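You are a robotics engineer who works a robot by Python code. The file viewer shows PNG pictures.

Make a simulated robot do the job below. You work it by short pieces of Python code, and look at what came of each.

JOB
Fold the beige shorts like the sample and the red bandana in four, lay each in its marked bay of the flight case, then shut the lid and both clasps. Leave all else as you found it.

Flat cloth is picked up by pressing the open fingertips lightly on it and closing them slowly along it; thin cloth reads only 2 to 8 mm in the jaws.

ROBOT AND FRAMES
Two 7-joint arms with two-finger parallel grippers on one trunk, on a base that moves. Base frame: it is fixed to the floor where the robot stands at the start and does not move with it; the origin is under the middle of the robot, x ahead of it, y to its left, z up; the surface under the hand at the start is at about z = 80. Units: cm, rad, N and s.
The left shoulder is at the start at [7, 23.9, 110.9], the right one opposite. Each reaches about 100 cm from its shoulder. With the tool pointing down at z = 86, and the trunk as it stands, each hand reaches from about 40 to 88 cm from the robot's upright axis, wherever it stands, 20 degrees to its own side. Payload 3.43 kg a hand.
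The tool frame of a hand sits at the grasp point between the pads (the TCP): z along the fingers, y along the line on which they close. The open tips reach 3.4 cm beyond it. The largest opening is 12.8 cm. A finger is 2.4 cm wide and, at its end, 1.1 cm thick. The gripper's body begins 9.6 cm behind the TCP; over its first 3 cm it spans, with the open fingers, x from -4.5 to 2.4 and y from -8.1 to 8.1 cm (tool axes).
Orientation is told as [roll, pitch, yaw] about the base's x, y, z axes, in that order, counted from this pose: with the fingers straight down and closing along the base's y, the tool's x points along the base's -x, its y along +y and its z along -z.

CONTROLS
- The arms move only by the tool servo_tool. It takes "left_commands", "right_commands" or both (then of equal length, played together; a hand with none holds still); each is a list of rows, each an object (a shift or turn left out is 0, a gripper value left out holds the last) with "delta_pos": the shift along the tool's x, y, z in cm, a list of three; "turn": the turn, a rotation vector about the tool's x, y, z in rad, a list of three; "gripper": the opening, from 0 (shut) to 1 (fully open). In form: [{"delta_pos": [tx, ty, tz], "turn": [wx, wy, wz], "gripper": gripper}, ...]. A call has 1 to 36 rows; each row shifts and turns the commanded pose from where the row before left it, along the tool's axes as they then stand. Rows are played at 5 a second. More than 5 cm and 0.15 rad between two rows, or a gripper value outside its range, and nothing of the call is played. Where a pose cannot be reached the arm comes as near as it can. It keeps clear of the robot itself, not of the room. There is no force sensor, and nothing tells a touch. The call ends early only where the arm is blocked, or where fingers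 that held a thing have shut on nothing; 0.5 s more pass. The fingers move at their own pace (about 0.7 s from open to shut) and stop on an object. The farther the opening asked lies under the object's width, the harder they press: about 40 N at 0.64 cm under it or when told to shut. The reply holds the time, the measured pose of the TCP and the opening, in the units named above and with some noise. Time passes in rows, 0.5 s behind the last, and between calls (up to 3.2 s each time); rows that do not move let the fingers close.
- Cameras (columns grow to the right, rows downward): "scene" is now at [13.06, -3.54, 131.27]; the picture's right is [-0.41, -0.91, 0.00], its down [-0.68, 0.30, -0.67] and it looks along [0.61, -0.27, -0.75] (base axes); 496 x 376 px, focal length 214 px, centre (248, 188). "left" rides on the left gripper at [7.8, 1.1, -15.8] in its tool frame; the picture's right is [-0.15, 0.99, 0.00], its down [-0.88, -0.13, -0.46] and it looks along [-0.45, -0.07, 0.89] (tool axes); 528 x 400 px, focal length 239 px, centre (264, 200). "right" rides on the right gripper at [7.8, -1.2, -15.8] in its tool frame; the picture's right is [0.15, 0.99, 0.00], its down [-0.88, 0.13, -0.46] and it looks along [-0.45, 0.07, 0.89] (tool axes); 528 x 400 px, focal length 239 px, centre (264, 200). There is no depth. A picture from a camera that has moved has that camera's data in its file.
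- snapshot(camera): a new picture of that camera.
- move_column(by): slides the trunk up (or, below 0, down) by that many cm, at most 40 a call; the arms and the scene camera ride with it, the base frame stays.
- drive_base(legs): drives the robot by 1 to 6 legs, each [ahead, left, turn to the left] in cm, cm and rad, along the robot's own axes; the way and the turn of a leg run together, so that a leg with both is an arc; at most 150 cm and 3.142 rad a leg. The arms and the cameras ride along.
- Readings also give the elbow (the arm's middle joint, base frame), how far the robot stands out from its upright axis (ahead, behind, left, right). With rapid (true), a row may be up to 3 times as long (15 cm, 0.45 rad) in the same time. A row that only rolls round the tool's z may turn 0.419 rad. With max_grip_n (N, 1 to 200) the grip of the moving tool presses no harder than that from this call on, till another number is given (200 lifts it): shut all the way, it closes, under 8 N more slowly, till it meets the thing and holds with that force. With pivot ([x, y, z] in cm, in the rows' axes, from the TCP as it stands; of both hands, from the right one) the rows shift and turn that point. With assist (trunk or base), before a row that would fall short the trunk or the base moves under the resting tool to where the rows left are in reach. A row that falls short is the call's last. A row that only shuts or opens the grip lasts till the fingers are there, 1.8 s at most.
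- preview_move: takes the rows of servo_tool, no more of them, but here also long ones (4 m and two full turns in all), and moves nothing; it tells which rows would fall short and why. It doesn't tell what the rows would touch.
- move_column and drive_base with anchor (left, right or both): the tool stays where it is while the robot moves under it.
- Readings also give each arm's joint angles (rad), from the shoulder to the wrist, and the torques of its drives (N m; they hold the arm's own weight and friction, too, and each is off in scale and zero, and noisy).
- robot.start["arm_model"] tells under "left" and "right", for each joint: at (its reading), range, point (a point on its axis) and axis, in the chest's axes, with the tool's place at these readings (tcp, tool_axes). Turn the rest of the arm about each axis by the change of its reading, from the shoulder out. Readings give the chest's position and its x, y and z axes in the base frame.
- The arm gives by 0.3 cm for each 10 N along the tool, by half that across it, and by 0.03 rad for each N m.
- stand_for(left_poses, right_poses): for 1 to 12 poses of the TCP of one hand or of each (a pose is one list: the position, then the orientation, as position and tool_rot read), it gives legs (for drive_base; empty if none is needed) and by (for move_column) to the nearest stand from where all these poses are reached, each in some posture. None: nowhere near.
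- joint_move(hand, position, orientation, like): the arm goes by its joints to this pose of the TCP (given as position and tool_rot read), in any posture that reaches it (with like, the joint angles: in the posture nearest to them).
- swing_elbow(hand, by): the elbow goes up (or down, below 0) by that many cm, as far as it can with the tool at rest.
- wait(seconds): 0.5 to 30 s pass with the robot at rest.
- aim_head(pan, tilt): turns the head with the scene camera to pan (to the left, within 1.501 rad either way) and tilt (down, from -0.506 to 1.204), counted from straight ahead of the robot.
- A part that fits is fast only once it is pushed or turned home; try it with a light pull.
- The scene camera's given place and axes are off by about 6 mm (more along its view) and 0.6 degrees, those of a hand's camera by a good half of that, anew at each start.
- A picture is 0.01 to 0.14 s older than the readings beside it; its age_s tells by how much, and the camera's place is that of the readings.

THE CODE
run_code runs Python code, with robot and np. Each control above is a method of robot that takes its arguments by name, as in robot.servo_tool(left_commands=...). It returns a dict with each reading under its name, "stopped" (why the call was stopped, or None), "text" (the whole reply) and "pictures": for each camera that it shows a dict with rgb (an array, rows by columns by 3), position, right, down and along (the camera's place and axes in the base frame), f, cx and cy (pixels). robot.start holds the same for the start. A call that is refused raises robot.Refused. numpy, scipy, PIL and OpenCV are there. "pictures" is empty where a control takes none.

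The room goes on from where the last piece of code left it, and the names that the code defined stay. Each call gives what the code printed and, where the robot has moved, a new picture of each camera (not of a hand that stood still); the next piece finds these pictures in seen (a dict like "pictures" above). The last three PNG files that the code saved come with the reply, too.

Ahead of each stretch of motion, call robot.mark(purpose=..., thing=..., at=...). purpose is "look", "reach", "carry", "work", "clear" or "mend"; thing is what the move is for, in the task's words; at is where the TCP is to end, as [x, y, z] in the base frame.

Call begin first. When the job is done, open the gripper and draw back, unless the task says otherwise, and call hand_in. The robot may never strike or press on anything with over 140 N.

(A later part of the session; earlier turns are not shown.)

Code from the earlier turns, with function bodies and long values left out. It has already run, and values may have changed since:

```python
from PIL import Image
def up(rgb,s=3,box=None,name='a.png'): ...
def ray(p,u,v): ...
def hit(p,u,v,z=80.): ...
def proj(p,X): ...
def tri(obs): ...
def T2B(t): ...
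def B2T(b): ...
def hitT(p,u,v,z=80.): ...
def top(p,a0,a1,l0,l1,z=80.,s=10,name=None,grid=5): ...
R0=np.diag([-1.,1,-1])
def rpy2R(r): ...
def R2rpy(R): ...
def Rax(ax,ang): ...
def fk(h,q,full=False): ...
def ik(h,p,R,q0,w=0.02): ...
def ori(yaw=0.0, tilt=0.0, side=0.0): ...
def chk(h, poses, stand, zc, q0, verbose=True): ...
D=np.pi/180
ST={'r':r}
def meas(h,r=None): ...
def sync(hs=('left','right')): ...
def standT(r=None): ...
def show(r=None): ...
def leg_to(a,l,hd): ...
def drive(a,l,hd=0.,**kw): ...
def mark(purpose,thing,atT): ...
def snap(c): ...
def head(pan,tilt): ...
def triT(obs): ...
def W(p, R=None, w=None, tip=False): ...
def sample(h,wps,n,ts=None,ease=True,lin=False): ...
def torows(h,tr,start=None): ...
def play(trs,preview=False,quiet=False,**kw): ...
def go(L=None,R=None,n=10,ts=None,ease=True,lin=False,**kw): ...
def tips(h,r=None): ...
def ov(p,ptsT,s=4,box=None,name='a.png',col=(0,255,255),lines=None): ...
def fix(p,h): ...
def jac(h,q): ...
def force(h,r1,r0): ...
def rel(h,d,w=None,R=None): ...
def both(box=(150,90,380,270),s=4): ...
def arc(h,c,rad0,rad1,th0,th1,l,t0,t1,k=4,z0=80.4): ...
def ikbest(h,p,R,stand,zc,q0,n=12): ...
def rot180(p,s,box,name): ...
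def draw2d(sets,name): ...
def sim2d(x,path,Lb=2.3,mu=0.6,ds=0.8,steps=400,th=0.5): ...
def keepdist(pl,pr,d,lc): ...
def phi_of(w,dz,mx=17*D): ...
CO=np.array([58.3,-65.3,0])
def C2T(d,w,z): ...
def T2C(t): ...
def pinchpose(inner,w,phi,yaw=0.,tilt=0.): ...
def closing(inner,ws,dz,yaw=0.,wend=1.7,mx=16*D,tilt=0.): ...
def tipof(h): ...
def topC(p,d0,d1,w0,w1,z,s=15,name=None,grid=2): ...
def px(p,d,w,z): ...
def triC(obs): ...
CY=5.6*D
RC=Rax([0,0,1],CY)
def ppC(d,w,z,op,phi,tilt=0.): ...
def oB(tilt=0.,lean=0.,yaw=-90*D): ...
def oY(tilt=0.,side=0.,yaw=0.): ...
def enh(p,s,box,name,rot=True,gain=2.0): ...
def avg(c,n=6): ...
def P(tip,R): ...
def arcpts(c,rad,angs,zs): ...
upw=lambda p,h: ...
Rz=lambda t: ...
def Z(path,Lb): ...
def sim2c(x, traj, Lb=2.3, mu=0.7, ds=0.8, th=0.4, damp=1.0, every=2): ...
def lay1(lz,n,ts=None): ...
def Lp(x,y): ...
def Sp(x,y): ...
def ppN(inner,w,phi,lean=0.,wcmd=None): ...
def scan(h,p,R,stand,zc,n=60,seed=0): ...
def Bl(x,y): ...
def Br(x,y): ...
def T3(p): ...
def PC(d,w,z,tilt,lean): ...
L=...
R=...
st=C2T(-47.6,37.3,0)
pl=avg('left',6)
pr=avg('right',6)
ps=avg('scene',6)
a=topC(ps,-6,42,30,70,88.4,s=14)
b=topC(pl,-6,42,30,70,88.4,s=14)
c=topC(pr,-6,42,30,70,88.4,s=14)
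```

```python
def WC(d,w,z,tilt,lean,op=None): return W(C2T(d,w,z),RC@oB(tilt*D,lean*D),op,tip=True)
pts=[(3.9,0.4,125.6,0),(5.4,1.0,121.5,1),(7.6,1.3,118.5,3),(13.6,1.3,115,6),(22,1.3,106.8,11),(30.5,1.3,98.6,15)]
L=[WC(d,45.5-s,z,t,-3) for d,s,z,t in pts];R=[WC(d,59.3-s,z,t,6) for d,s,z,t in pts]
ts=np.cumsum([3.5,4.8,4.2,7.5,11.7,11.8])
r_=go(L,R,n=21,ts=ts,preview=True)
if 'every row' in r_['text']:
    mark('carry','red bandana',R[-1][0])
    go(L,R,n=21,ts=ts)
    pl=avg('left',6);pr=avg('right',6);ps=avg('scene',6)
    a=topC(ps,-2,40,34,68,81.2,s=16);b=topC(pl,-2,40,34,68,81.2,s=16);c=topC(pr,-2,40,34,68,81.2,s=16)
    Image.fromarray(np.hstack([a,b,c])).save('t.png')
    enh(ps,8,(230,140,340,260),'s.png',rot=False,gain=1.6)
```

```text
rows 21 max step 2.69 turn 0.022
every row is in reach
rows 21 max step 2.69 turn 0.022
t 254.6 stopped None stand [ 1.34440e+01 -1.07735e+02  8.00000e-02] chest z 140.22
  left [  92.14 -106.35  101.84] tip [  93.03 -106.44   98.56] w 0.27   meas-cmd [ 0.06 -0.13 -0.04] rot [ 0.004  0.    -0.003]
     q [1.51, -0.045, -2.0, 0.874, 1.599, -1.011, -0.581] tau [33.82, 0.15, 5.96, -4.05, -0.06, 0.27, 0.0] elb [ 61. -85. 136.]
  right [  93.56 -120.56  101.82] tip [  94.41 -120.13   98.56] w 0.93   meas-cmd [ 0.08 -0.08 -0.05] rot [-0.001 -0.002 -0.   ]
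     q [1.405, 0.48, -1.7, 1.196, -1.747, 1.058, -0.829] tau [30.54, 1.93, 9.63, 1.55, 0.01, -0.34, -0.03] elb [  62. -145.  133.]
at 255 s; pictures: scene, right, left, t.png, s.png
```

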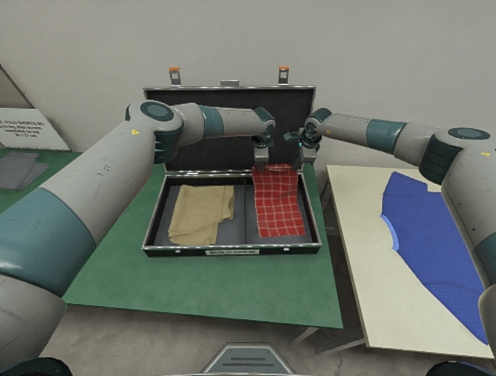

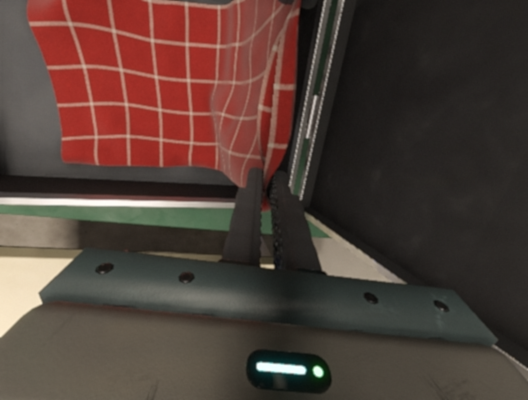

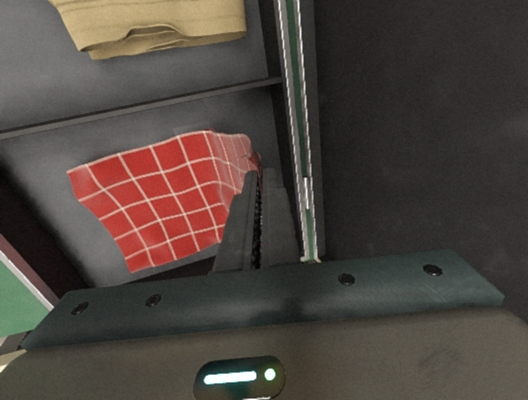

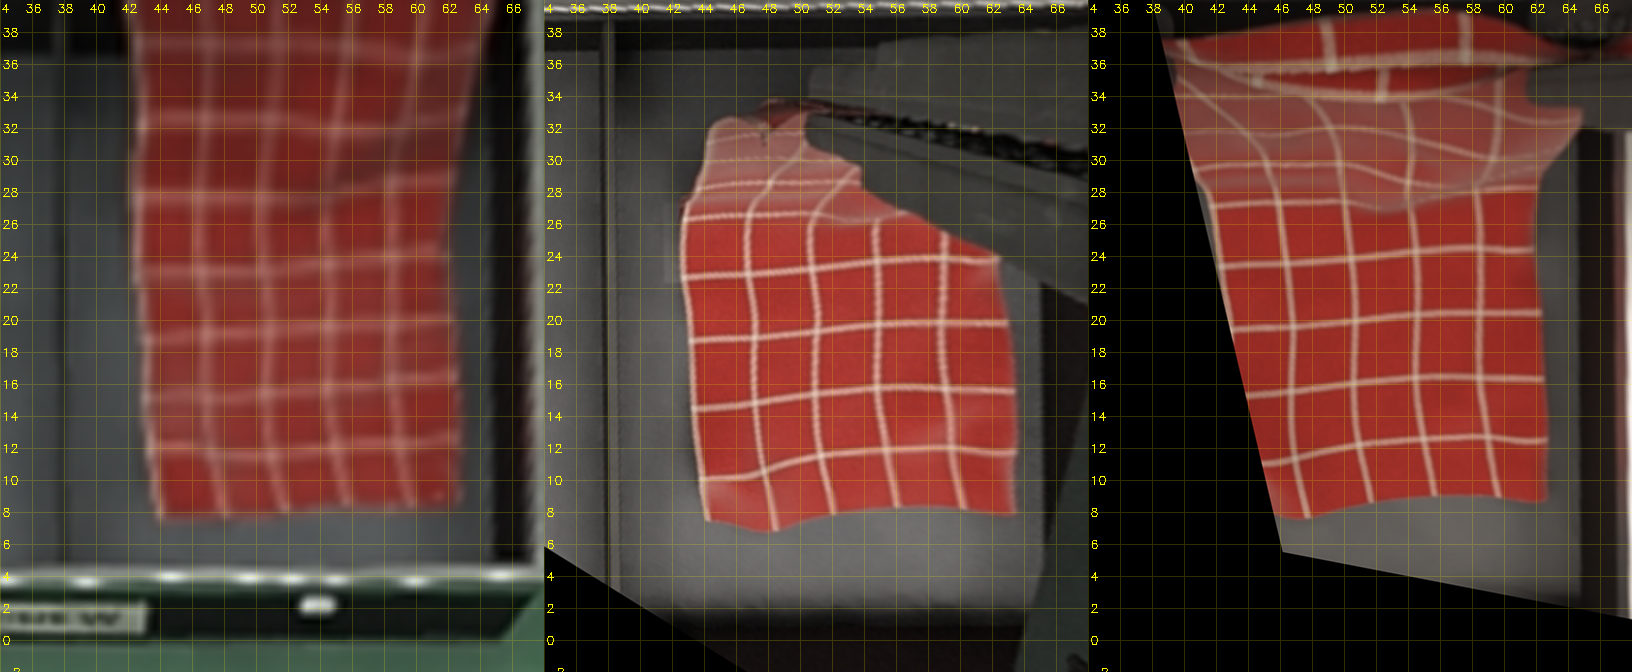

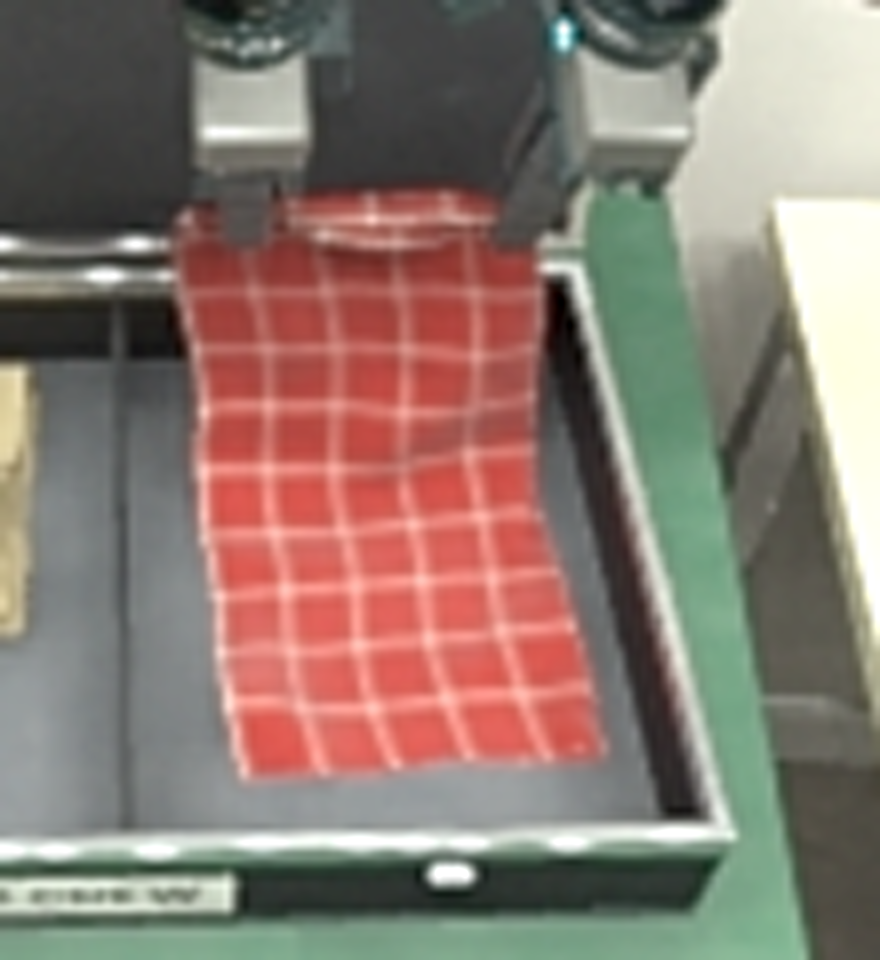

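```python
def WCy(d,w,z,tilt,lean,op=None,yaw=0.): return W(C2T(d,w,z),Rz(yaw*D)@RC@oB(tilt*D,lean*D),op,tip=True)
L=[WCy(26.9,44.8,97.4,12,-3,yaw=1),WCy(19.3,45.8,90.3,5,-3,yaw=2.5),WCy(11.7,46.7,83.3,-3,-3,yaw=4)]
R=[WCy(27.3,58.6,97.4,12,6,yaw=1),WCy(20.0,59.5,90.1,5,6,yaw=2.5),WCy(12.6,60.4,82.9,-3,6,yaw=4)]
ts=np.cumsum([3.9,10.4,10.4])
r_=go(L,R,n=13,ts=ts,preview=True)
if 'every row' in r_['text']:
    mark('work','red bandana',R[-1][0])
    go(L,R,n=13,ts=ts)
    pl=avg('left',6);pr=avg('right',6);ps=avg('scene',6)
    a=topC(ps,-2,40,34,68,81.6,s=16);b=topC(fix(pl,'left'),-2,40,34,68,81.6,s=16);c=topC(fix(pr,'right'),-2,40,34,68,81.6,s=16)
    Image.fromarray(np.hstack([a,b,c])).save('t.png')
    both((150,0,480,280),2.4)
```

```text
rows 13 max step 2.48 turn 0.033
every row is in reach
rows 13 max step 2.48 turn 0.033
t 257.8 stopped None stand [ 1.34530e+01 -1.07732e+02  8.00000e-02] chest z 140.02
  left [  74.68 -110.49   86.63] tip [  74.54 -110.68   83.24] w 0.27   meas-cmd [ 0.03 -0.06 -0.06] rot [ 0.004 -0.003 -0.004]
     q [1.316, -0.035, -2.059, 1.094, 1.616, -0.998, -0.321] tau [30.12, -1.18, 6.75, -1.41, 0.07, 0.03, 0.1] elb [ 59. -85. 128.]
  right [  77.04 -124.56   86.26] tip [  76.81 -124.22   82.88] w 0.93   meas-cmd [ 0.07 -0.05 -0.02] rot [ 0.004 -0.003 -0.002]
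     q [1.204, 0.585, -1.794, 1.374, -1.691, 1.061, -0.833] tau [26.52, 4.02, 9.05, 2.86, 0.29, -0.12, -0.05] elb [  59. -149.  126.]
at 258 s; pictures: scene, right, left, t.png, hands.png
```

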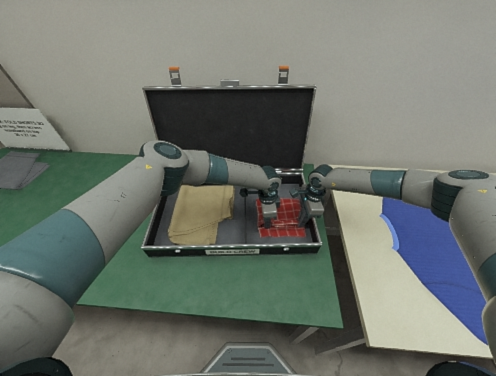

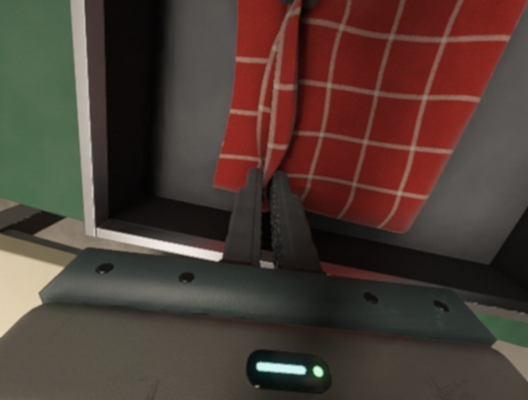

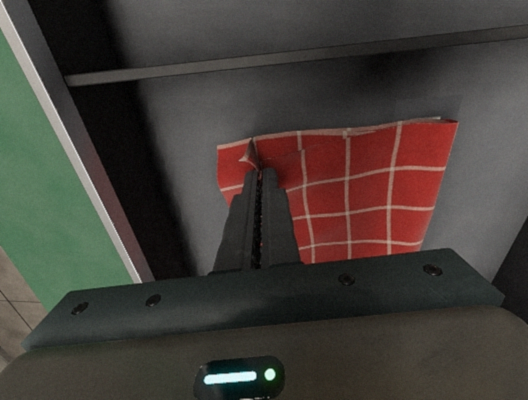

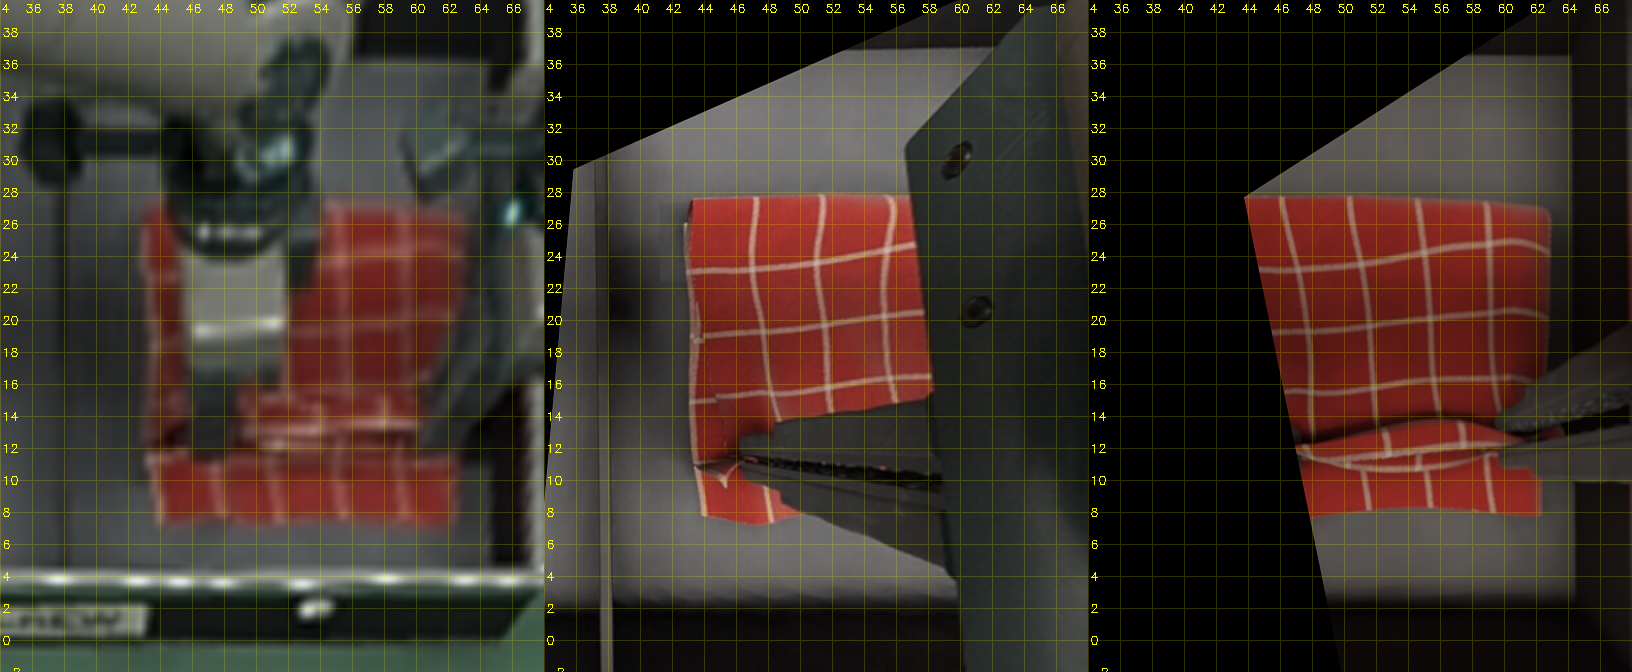

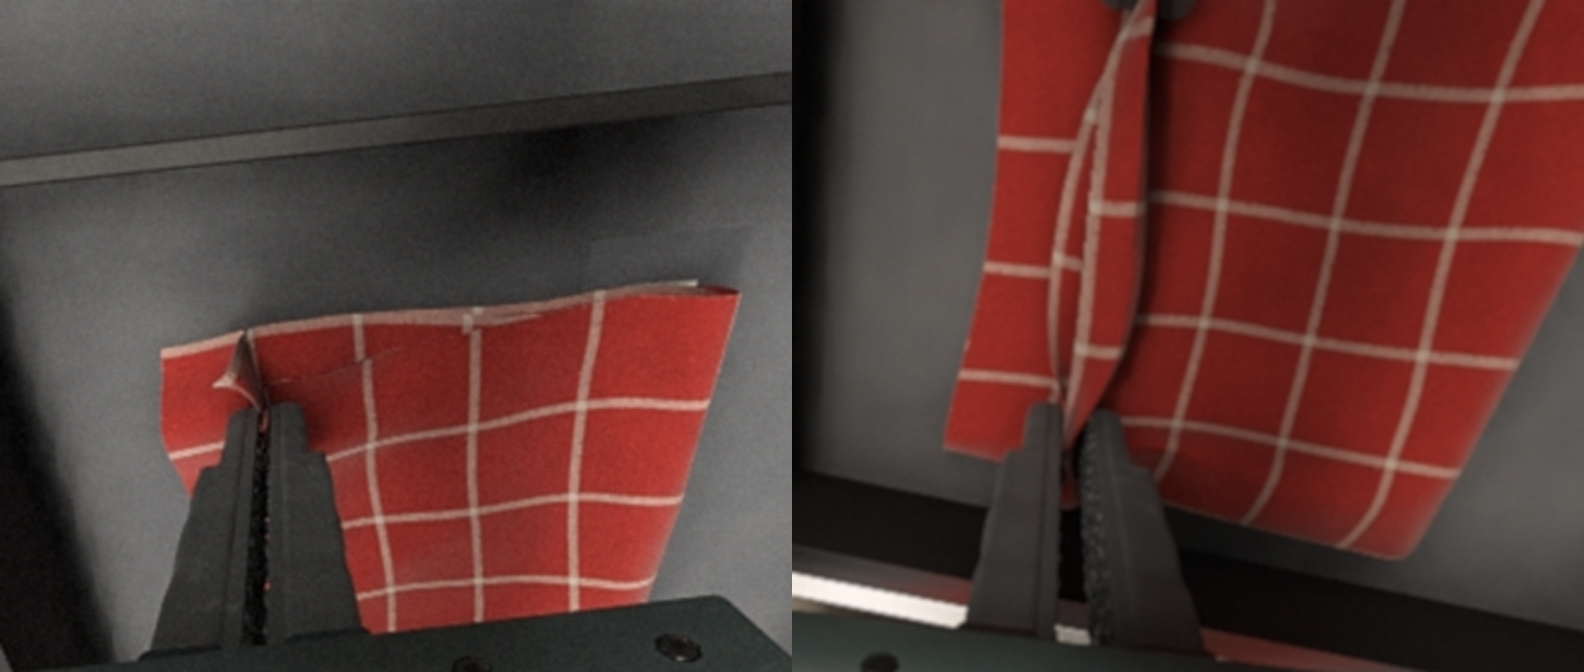

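```python
L=[WCy(10.3,46.8,83.3,-3,-3,2.4,4),WCy(8.4,46.9,83.2,-3,-3,5.0,4),WCy(7.4,47.0,83.3,-3,-3,5.2,4),WCy(7.4,46.8,86.5,-3,-3,5.2,4),WCy(7.6,45,91,0,-3,5.2,3),WCy(8,42.5,95,2,-3,5.2,2)]
R=[WCy(11.3,60.4,82.9,-3,6,2.8,4),WCy(9.4,60.4,82.8,-3,6,5.2,4),WCy(8.3,60.4,82.9,-3,6,5.4,4),WCy(8.3,60.4,86.2,-3,6,5.4,4),WCy(8.3,61,91,0,6,5.4,3),WCy(8.3,62.5,95,2,6,5.4,2)]
ts=[2,4,5.3,7,8.6,10]
r_=go(L,R,n=10,ts=ts,ease=False,preview=True)
if 'every row' in r_['text']:
    mark('clear','red bandana',R[-1][0])
    go(L,R,n=10,ts=ts,ease=False)
    pl=avg('left',8);pr=avg('right',8);ps=avg('scene',8)
    a=topC(ps,-2,40,34,68,81.6,s=16);b=topC(fix(pl,'left'),-2,40,34,68,81.6,s=16);c=topC(fix(pr,'right'),-2,40,34,68,81.6,s=16)
    Image.fromarray(np.hstack([a,b,c])).save('t.png')
    both((150,0,480,280),2.4)
```

```text
rows 10 max step 3.44 turn 0.034
every row is in reach
rows 10 max step 3.44 turn 0.034
t 260.7 stopped None stand [ 1.34530e+01 -1.07732e+02  8.00000e-02] chest z 140.04
  left [  70.3  -106.73   98.36] tip [  70.45 -106.9    94.97] w 4.98   meas-cmd [ 0.04 -0.08 -0.03] rot [-0.001 -0.002  0.   ]
     q [1.587, 0.129, -2.096, 1.621, 1.513, -0.991, -0.003] tau [30.24, 0.4, 8.12, -1.57, 0.04, 0.17, 0.08] elb [ 61. -77. 139.]
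  right [  72.67 -127.15   98.33] tip [  72.73 -126.78   94.95] w 5.22   meas-cmd [ 0.08 -0.09 -0.05] rot [0.001 0.002 0.001]
     q [1.372, 0.806, -1.787, 1.817, -1.773, 1.152, -0.572] tau [24.21, 2.44, 9.96, 3.19, 0.13, -0.18, 0.0] elb [  56. -157.  133.]
at 261 s; pictures: scene, right, left, t.png, hands.png
```

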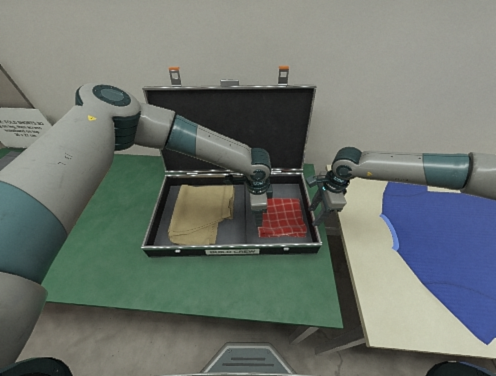

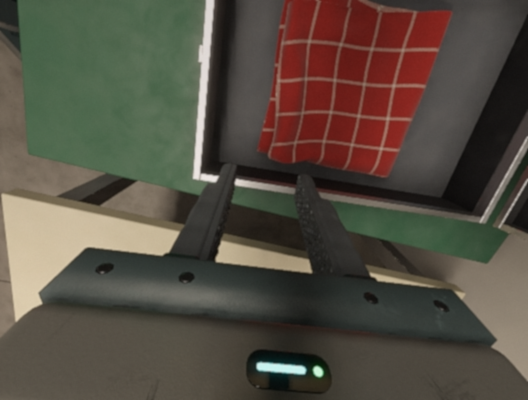

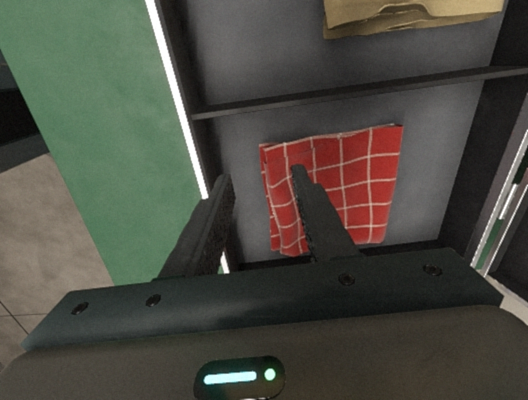

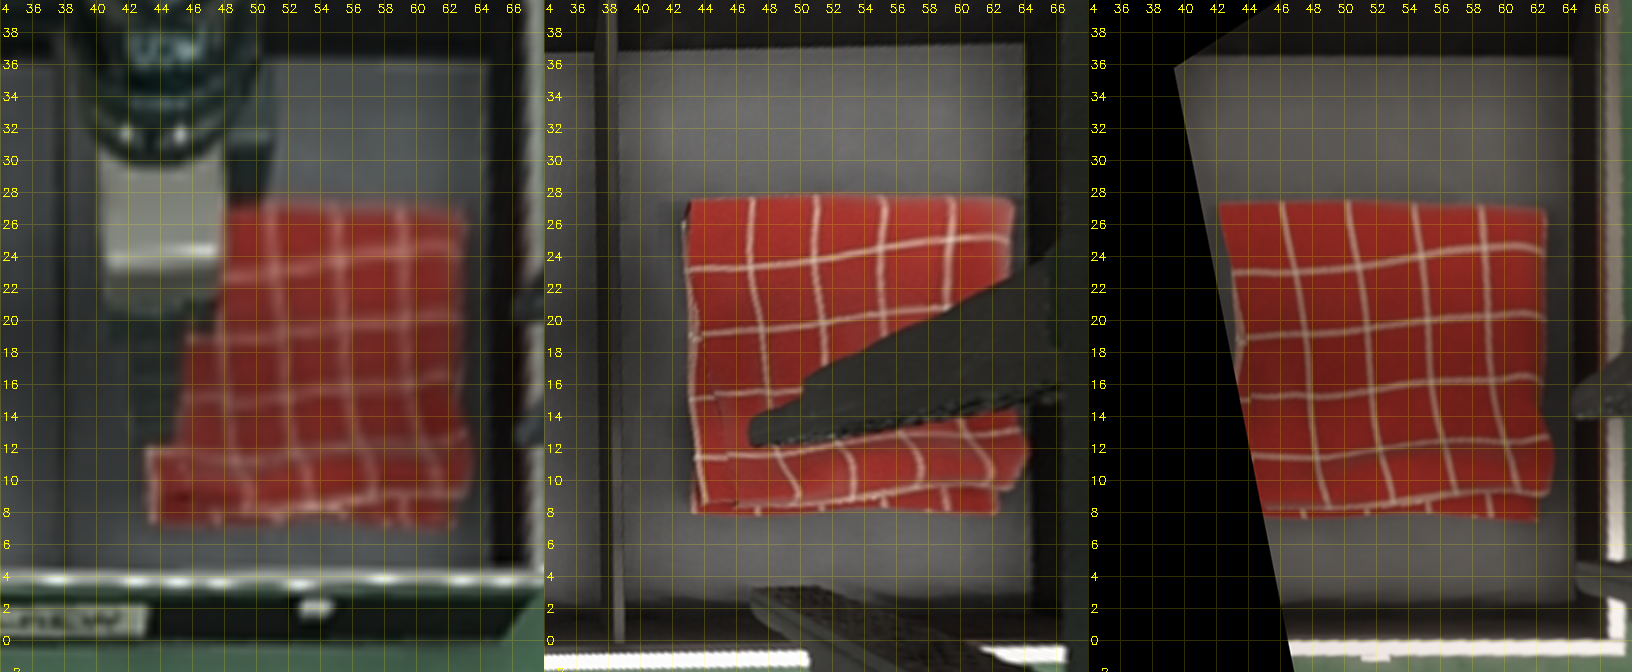

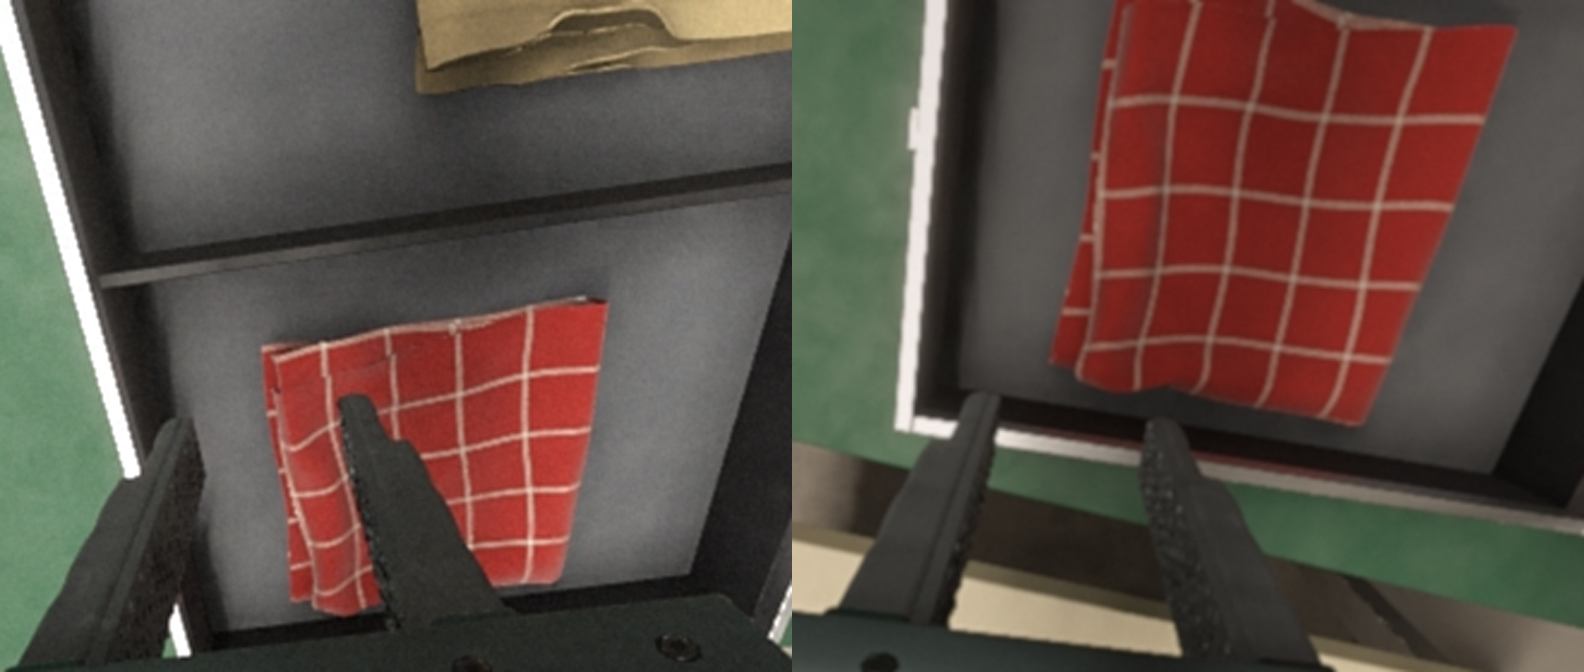

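```python
ps=avg('scene',24);PS1=ps
enh(ps,14,(135,58,245,98),'a.png',rot=False,gain=1.3);enh(ps,14,(215,58,325,98),'b.png',rot=False,gain=1.3);enh(ps,8,(135,232,330,265),'c.png',rot=False,gain=1.8)
print(T2C(B2T(ps['position'])))
```

```text
[-35.   38.4 160.4]
at 261 s; pictures: a.png, b.png, c.png
```

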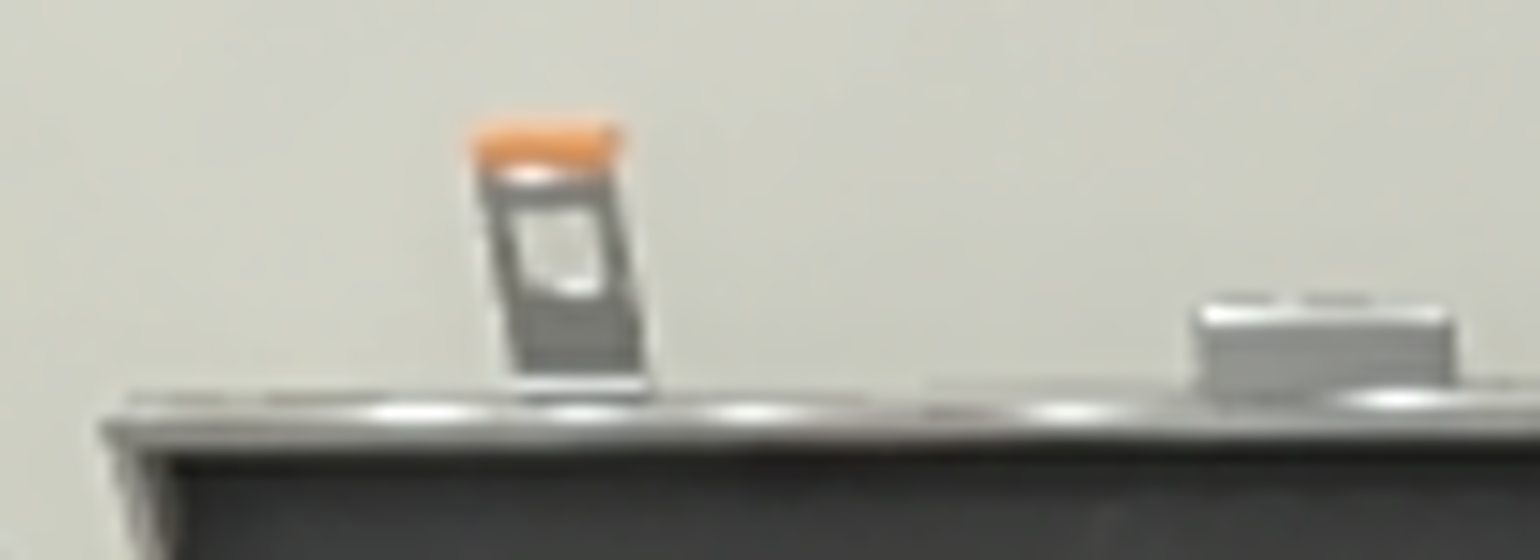

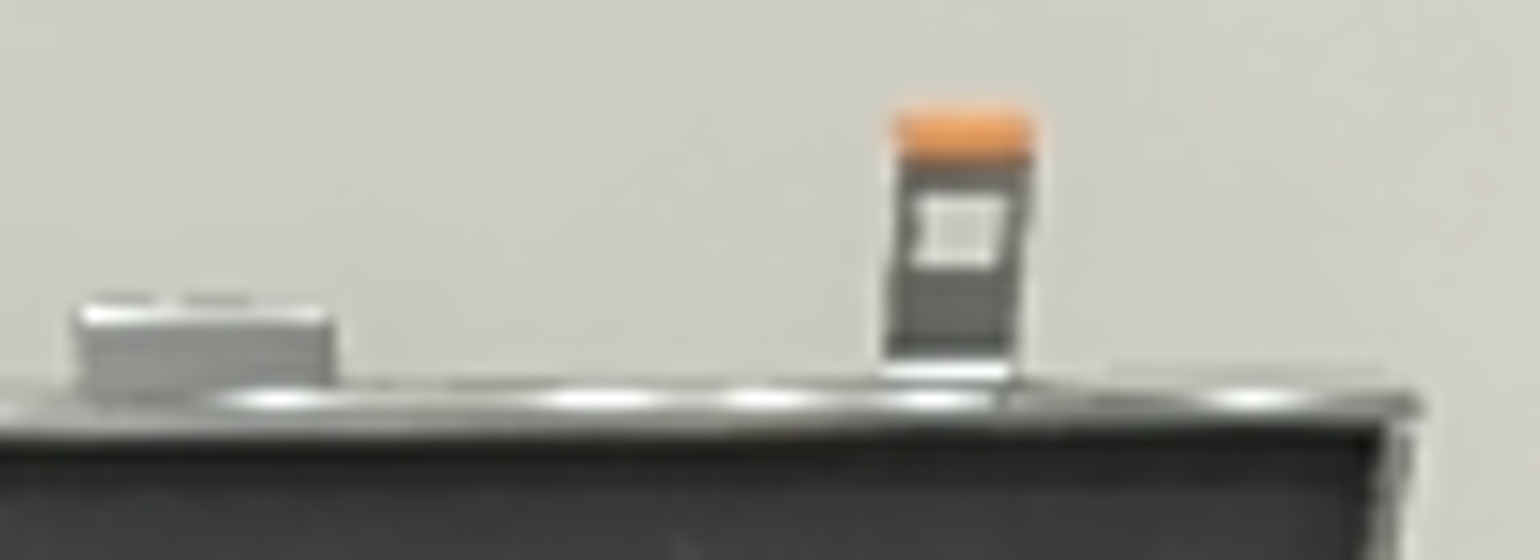

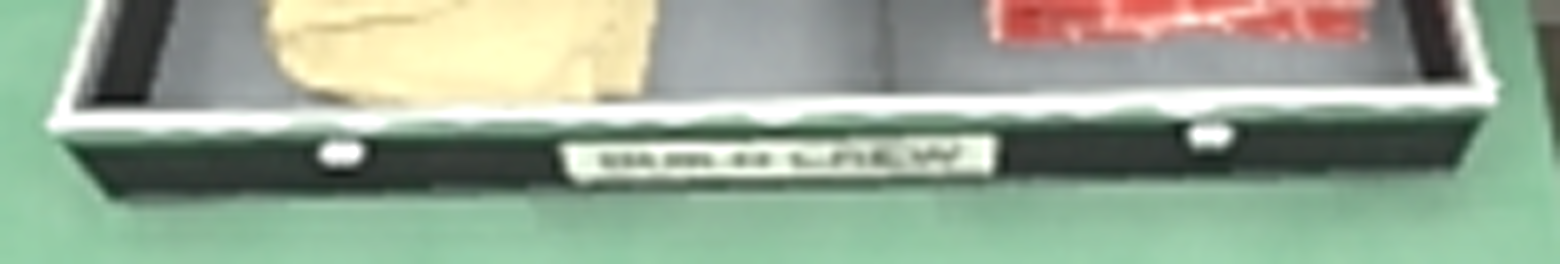

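```python
def rayC(p,u,v):
    o=np.array(p['position']);dv=ray(p,u,v);dv=dv[1] if isinstance(dv,tuple) else dv
    a=RC.T@(B2T(o)-CO);b=RC.T@(B2T(o+dv)-CO);a[1]*=-1;b[1]*=-1
    return a,(b-a)/np.linalg.norm(b-a)
def hitC(p,u,v,d=None,w=None,z=None):
    o,v_=rayC(p,u,v);k,val=(0,d) if d is not None else (1,w) if w is not None else (2,z)
    return np.round(o+v_*(val-o[k])/v_[k],2)
A_=lambda x,y:(135+x/14-.5,58+y/14-.5);B_=lambda x,y:(215+x/14-.5,58+y/14-.5);C_=lambda x,y:(135+x/8-.5,232+y/8-.5)
print('rim corners',hitC(ps,*C_(50,128),z=88.4),hitC(ps,*C_(1495,98),z=88.4),'bottom',hitC(ps,*C_(110,200),z=80),hitC(ps,*C_(1460,167),z=80))
for d in(42,44,46,48):
    print(d,'TL',hitC(ps,*A_(103,428),d=d),'TR',hitC(ps,*B_(1422,405),d=d),'tab top',hitC(ps,*A_(1196,308),d=d),hitC(ps,*A_(1456,308),d=d),'tab base',hitC(ps,*A_(1330,392),d=d))
    print('   clasp L base',hitC(ps,*A_(583,385),d=d),'tip',hitC(ps,*A_(546,122),d=d),' R base',hitC(ps,*B_(948,370),d=d),'tip',hitC(ps,*B_(963,108),d=d))
print('studs',hitC(ps,*C_(342,155),d=-0.3),hitC(ps,*C_(1210,135),d=-0.3))
# second view, rebuilt from the earlier stand
def camAt(p,s_now,s_old):
    q=dict(p);dth=s_old[2]-s_now[2];Rr=Rz(dth)
    pos=B2T(p['position']);pos=np.array([s_old[0],s_old[1],0])+Rr@(pos-np.array([s_now[0],s_now[1],0]));q['position']=T2B(pos)
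    for k in('right','down','along'): q[k]=Rr@np.array(p[k])
    return q
po=camAt(ps,standT(),(-5.738,-17.758,0.004))
for nm,a,b in(('clasp L tip',A_(546,130),(382,53.5)),('clasp R tip',B_(963,118),(470.5,51.5)),('tab top',A_(1326,312),(423,64.5)),('TL',A_(103,428),(348,72))):
    print(nm,triC([(ps,*a),(po,*b)]))
```

```text
rim corners [ 0.15  0.44 88.4 ] [ 0.4  65.54 88.4 ] bottom [ 0.43  0.09 80.  ] [ 0.91 66.1  80.  ]
42 TL [ 42.     2.23 126.53] TR [ 42.    63.95 126.54] tab top [ 42.    30.02 129.2 ] [ 42.    36.43 129.15] tab base [ 42.    33.19 127.14]
   clasp L base [ 42.    14.53 127.48] tip [ 42.    15.2  133.54]  R base [ 42.    51.75 127.52] tip [ 42.    51.39 133.57]
44 TL [ 44.     1.29 125.65] TR [ 44.    64.61 125.66] tab top [ 44.    29.81 128.4 ] [ 44.    36.38 128.34] tab base [ 44.    33.05 126.28]
   clasp L base [ 44.    13.91 126.63] tip [ 44.    14.6  132.84]  R base [ 44.    52.1  126.67] tip [ 44.    51.73 132.88]
46 TL [ 46.     0.35 124.77] TR [ 46.    65.28 124.79] tab top [ 46.    29.59 127.59] [ 46.    36.33 127.53] tab base [ 46.    32.92 125.42]
   clasp L base [ 46.    13.29 125.77] tip [ 46.    13.99 132.15]  R base [ 46.    52.45 125.81] tip [ 46.    52.06 132.18]
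48 TL [ 48.    -0.59 123.89] TR [ 48.    65.94 123.91] tab top [ 48.    29.37 126.78] [ 48.    36.28 126.72] tab base [ 48.    32.78 124.55]
   clasp L base [ 48.    12.68 124.92] tip [ 48.    13.39 131.45]  R base [ 48.    52.8  124.96] tip [ 48.    52.4  131.49]
studs [-0.3  13.   86.09] [-0.3  52.73 86.6 ]
Traceback (most recent call last):
  File "code122", line 22, in <module>
    print(nm,triC([(ps,*a),(po,*b)]))
             ~~~~^^^^^^^^^^^^^^^^^^^
  File "code53", line 4, in triC
    X,e=tri([(p,)+px(p,d,w,z) for p,d,w,z in obs]);return T2C(B2T(X)),[list(map(float,x)) for x in e]
                                  ^^^^^^^
ValueError: not enough values to unpack (expected 4, got 3)
at 261 s; pictures: none, as the robot has not moved
```

```python
def tC(obs):
    X,e=tri(obs);return T2C(B2T(X)),np.round(np.array(e),1).tolist()
for nm,a,b in(('clasp L tip',A_(546,140),(382,54.5)),('clasp R tip',B_(963,128),(470.5,52.5)),('tab top',A_(1326,312),(423,64.5)),('TL',A_(103,428),(348,72))):
    print(nm,tC([(ps,*a),(po,*b)]))
# hinge from the right hand camera (lid plane seen edge-on)
pr=avg('right',8);pl=avg('left',8)
up(pl['rgb'],6,(430,100,528,300),'a.png');up(pr['rgb'],6,(420,100,528,280),'b.png')
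print(rayC(pl,264,200),rayC(pr,264,200))
r=ST['r'];ql=r['left_joint angles'];qr=r['right_joint angles']
def oC(tilt,side=0.,yaw=0.): return RC@oY(tilt*D,side*D,yaw*D)
H=np.array([38.0,88.6]);Rt=39.9
def arc(th,r=Rt,off=2.0): return H+r*np.array([-np.cos(th*D),np.sin(th*D)])+off*np.array([np.sin(th*D),np.cos(th*D)])
for stand,zc in ((tuple(standT()),140),):
    chk('left',[P(C2T(arc(th)[0],33,arc(th)[1]),oC(t)) for th,t in((102,42),(85,40),(65,36),(45,32),(25,28),(0,25))],stand,zc,[1.9,0.1,-2.0,1.2,1.0,-1.0,1.5])
```

```text
clasp L tip (array([ 49.5,  12.8, 130. ]), [[0.3, 1.4], [0.3, -1.3]])
clasp R tip (array([ 49.7,  52.8, 129.7]), [[-0.1, 2.0], [0.7, -1.8]])
tab top (array([ 48.5,  32.8, 125.9]), [[0.1, 1.5], [0.4, -1.3]])
TL (array([ 47.7,  -0.4, 123.9]), [[0.1, 0.2], [0.0, -0.2]])
(array([  8.1004734,  33.8247564, 113.77     ]), array([-0.02004704,  0.49797196, -0.86696139])) (array([  6.35993022,  56.99274746, 114.89      ]), array([ 0.10699504,  0.3488272 , -0.93105942]))
left [107. -94. 130.] err 0.00 [ 1.74  0.06 -1.8   0.7   1.35 -1.    0.79] elbow [ 61. -81. 147.]
left [ 96. -95. 131.] err 0.00 [ 1.87  0.29 -1.83  1.36  1.24 -1.15  1.21] elbow [ 58. -71. 152.]
left [ 82. -96. 128.] err 0.00 [ 1.92  0.4  -1.84  1.83  1.21 -1.3   1.53] elbow [ 56. -67. 153.]
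left [ 71. -97. 121.] err 0.00 [ 1.85  0.41 -1.87  2.16  1.13 -1.4   1.84] elbow [ 57. -66. 150.]
left [ 63. -98. 110.] err 0.00 [ 1.65  0.35 -1.97  2.32  0.93 -1.48  2.09] elbow [ 59. -68. 142.]
left [ 58. -98.  94.] err 0.00 [ 1.34  0.3  -2.15  2.18  0.6  -1.43  2.18] elbow [ 58. -70. 129.]
at 261 s; pictures: a.png, b.png
```

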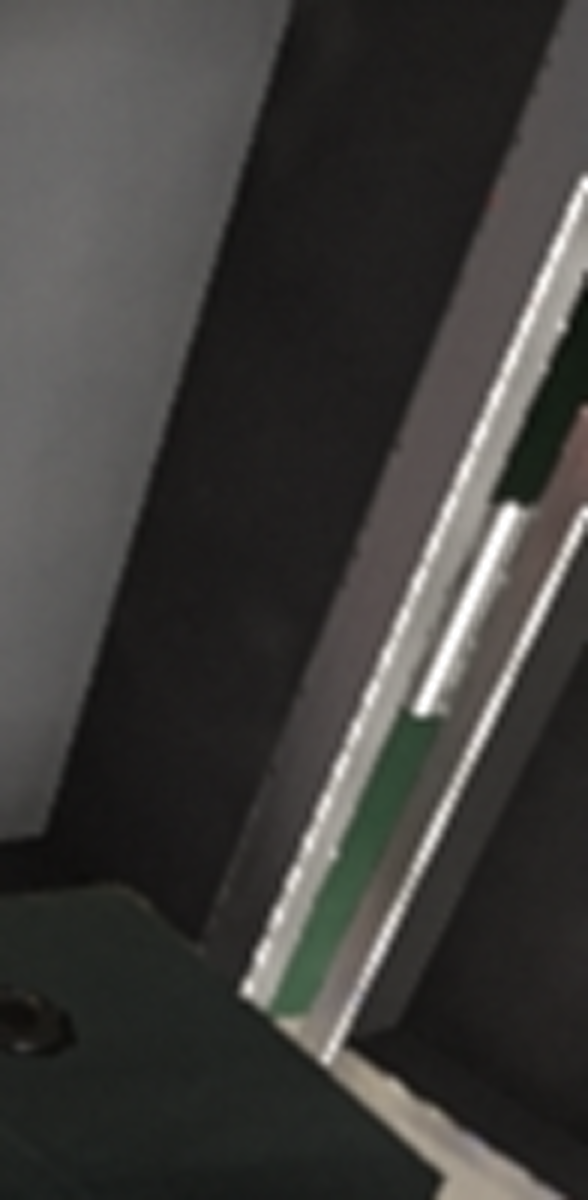

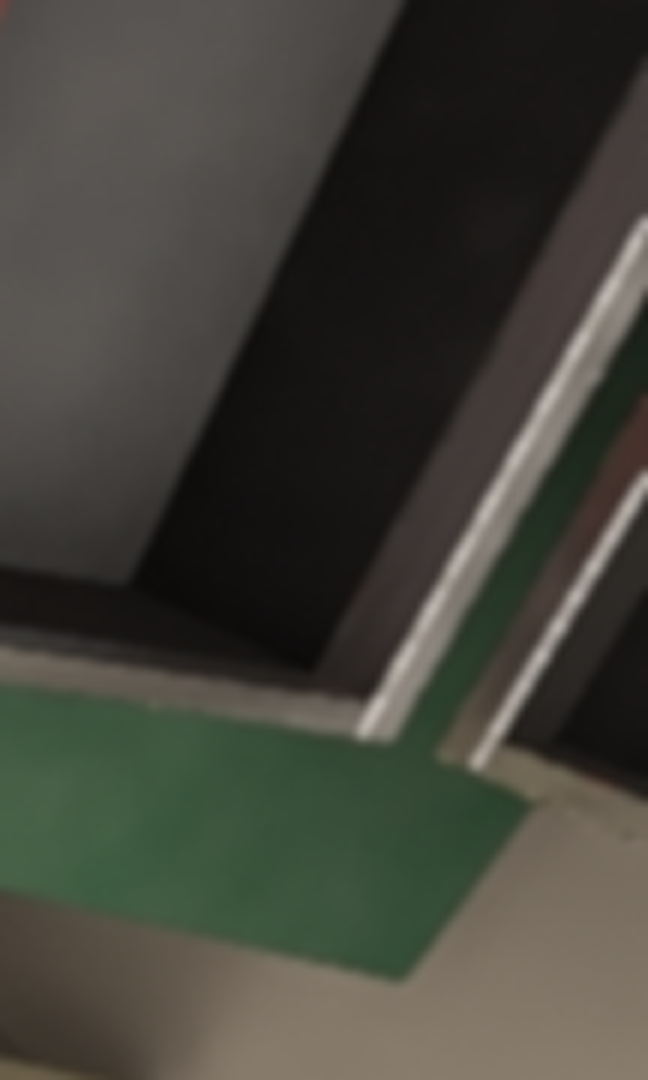

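```python
def WK(d,w,z,tilt,op=None,yaw=0.,side=0.): return W(C2T(d,w,z),oC(tilt,side,yaw),op,tip=True)
L=[W(C2T(12,39.5,108),RC@Rax([0,1,0],-10*D)@Rz(-66*D)@R0,6.5,tip=True),W(C2T(24,35.5,126),RC@Rax([0,1,0],-28*D)@Rz(-28*D)@R0,8.5,tip=True),WK(41.5,33,132.8,42,10.2)]
R=[WK(-1,60,99,3,3,-55),WK(-12,53.5,97,5,0,0)]
tl_=sample('left',L,21);tr2=sample('right',R,16);tr2+= [tr2[-1]]*5
r_=play({'left':tl_,'right':tr2},preview=True)
if 'every row' in r_['text']:
    mark('reach','lid',L[-1][0])
    play({'left':tl_,'right':tr2})
    pl=avg('left',12);PL1=pl
    up(pl['rgb'][::-1,::-1].copy(),3,None,'l.png')
```

```text
rows 21 max step 3.47 turn 0.124
every row is in reach
rows 21 max step 3.47 turn 0.124
t 265.4 stopped None stand [ 1.34440e+01 -1.07735e+02  8.00000e-02] chest z 139.95
  left [100.61 -94.39 135.36] tip [102.87 -94.17 132.83] w 10.08   meas-cmd [ 0.06 -0.08  0.03] rot [ 0.001  0.003 -0.001]
     q [1.948, 0.197, -1.934, 1.124, 1.405, -1.051, 1.051] tau [34.21, 1.67, 7.34, -4.88, -0.6, 0.54, 0.08] elb [ 58. -75. 155.]
  right [  51.35 -119.77  100.35] tip [  51.65 -119.73   96.96] w 0.0   meas-cmd [ 0.07 -0.03 -0.04] rot [0.004 0.001 0.003]
     q [1.438, 0.613, -2.037, 2.459, -2.162, 1.36, -1.206] tau [20.72, 1.81, 7.32, 5.06, 0.07, -0.11, -0.06] elb [  60. -150.  134.]
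at 265 s; pictures: scene, right, left, l.png
```

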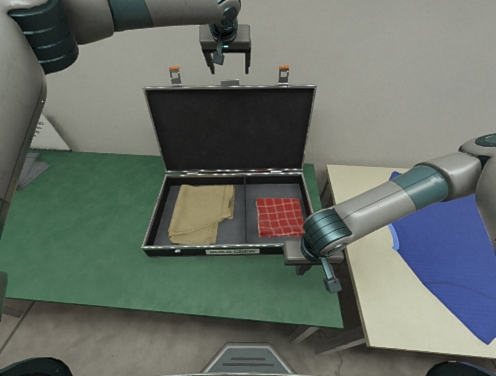

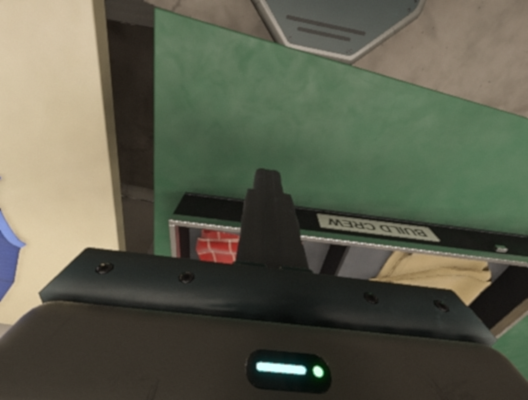

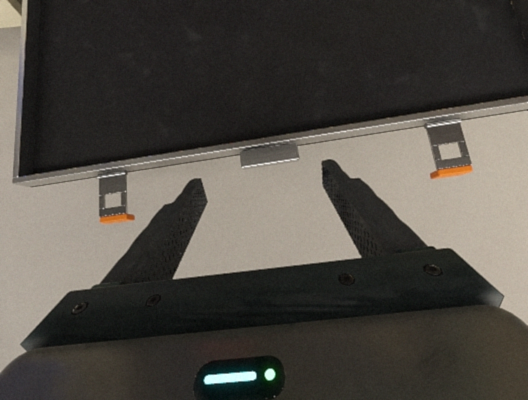

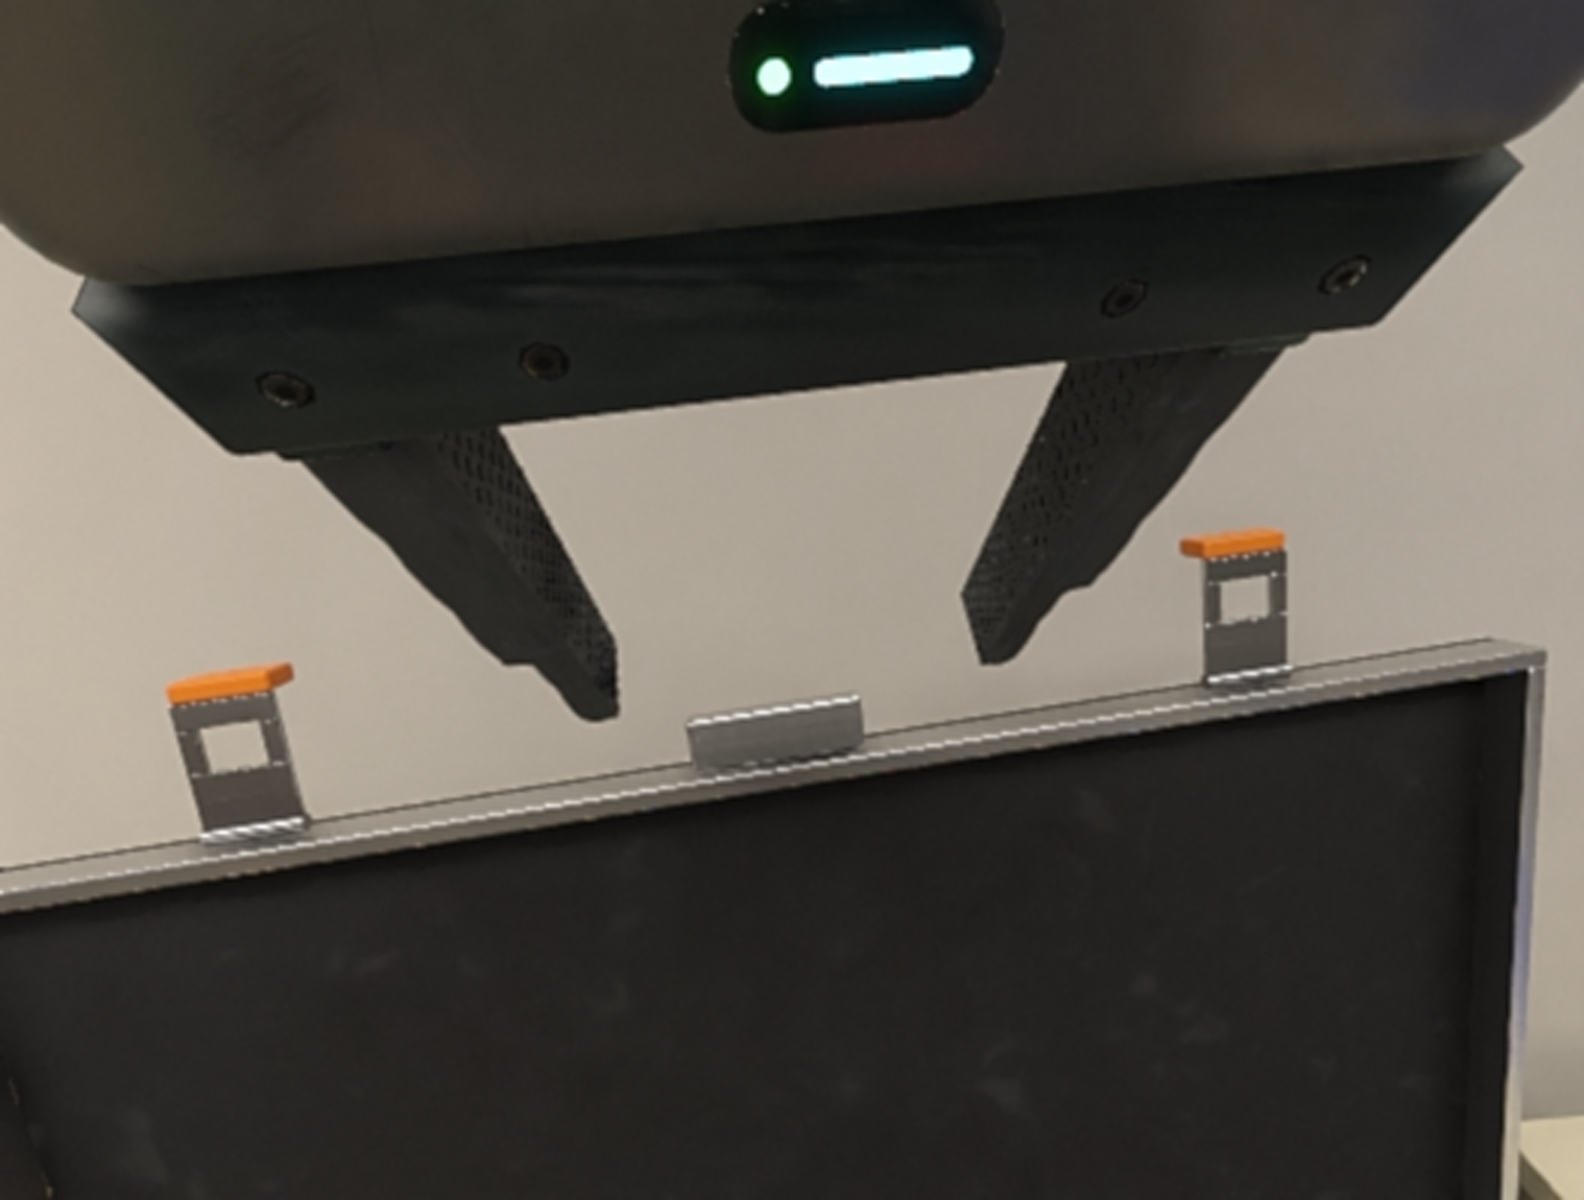

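```python
enh(pl,14,(228,130,312,178),'a.png',rot=True,gain=1.2);enh(pl,14,(412,110,486,186),'b.png',rot=True,gain=1.2);enh(pl,10,(5,160,145,232),'c.png',rot=True,gain=1.2)
```

```text
at 265 s; pictures: a.png, b.png, c.png
```

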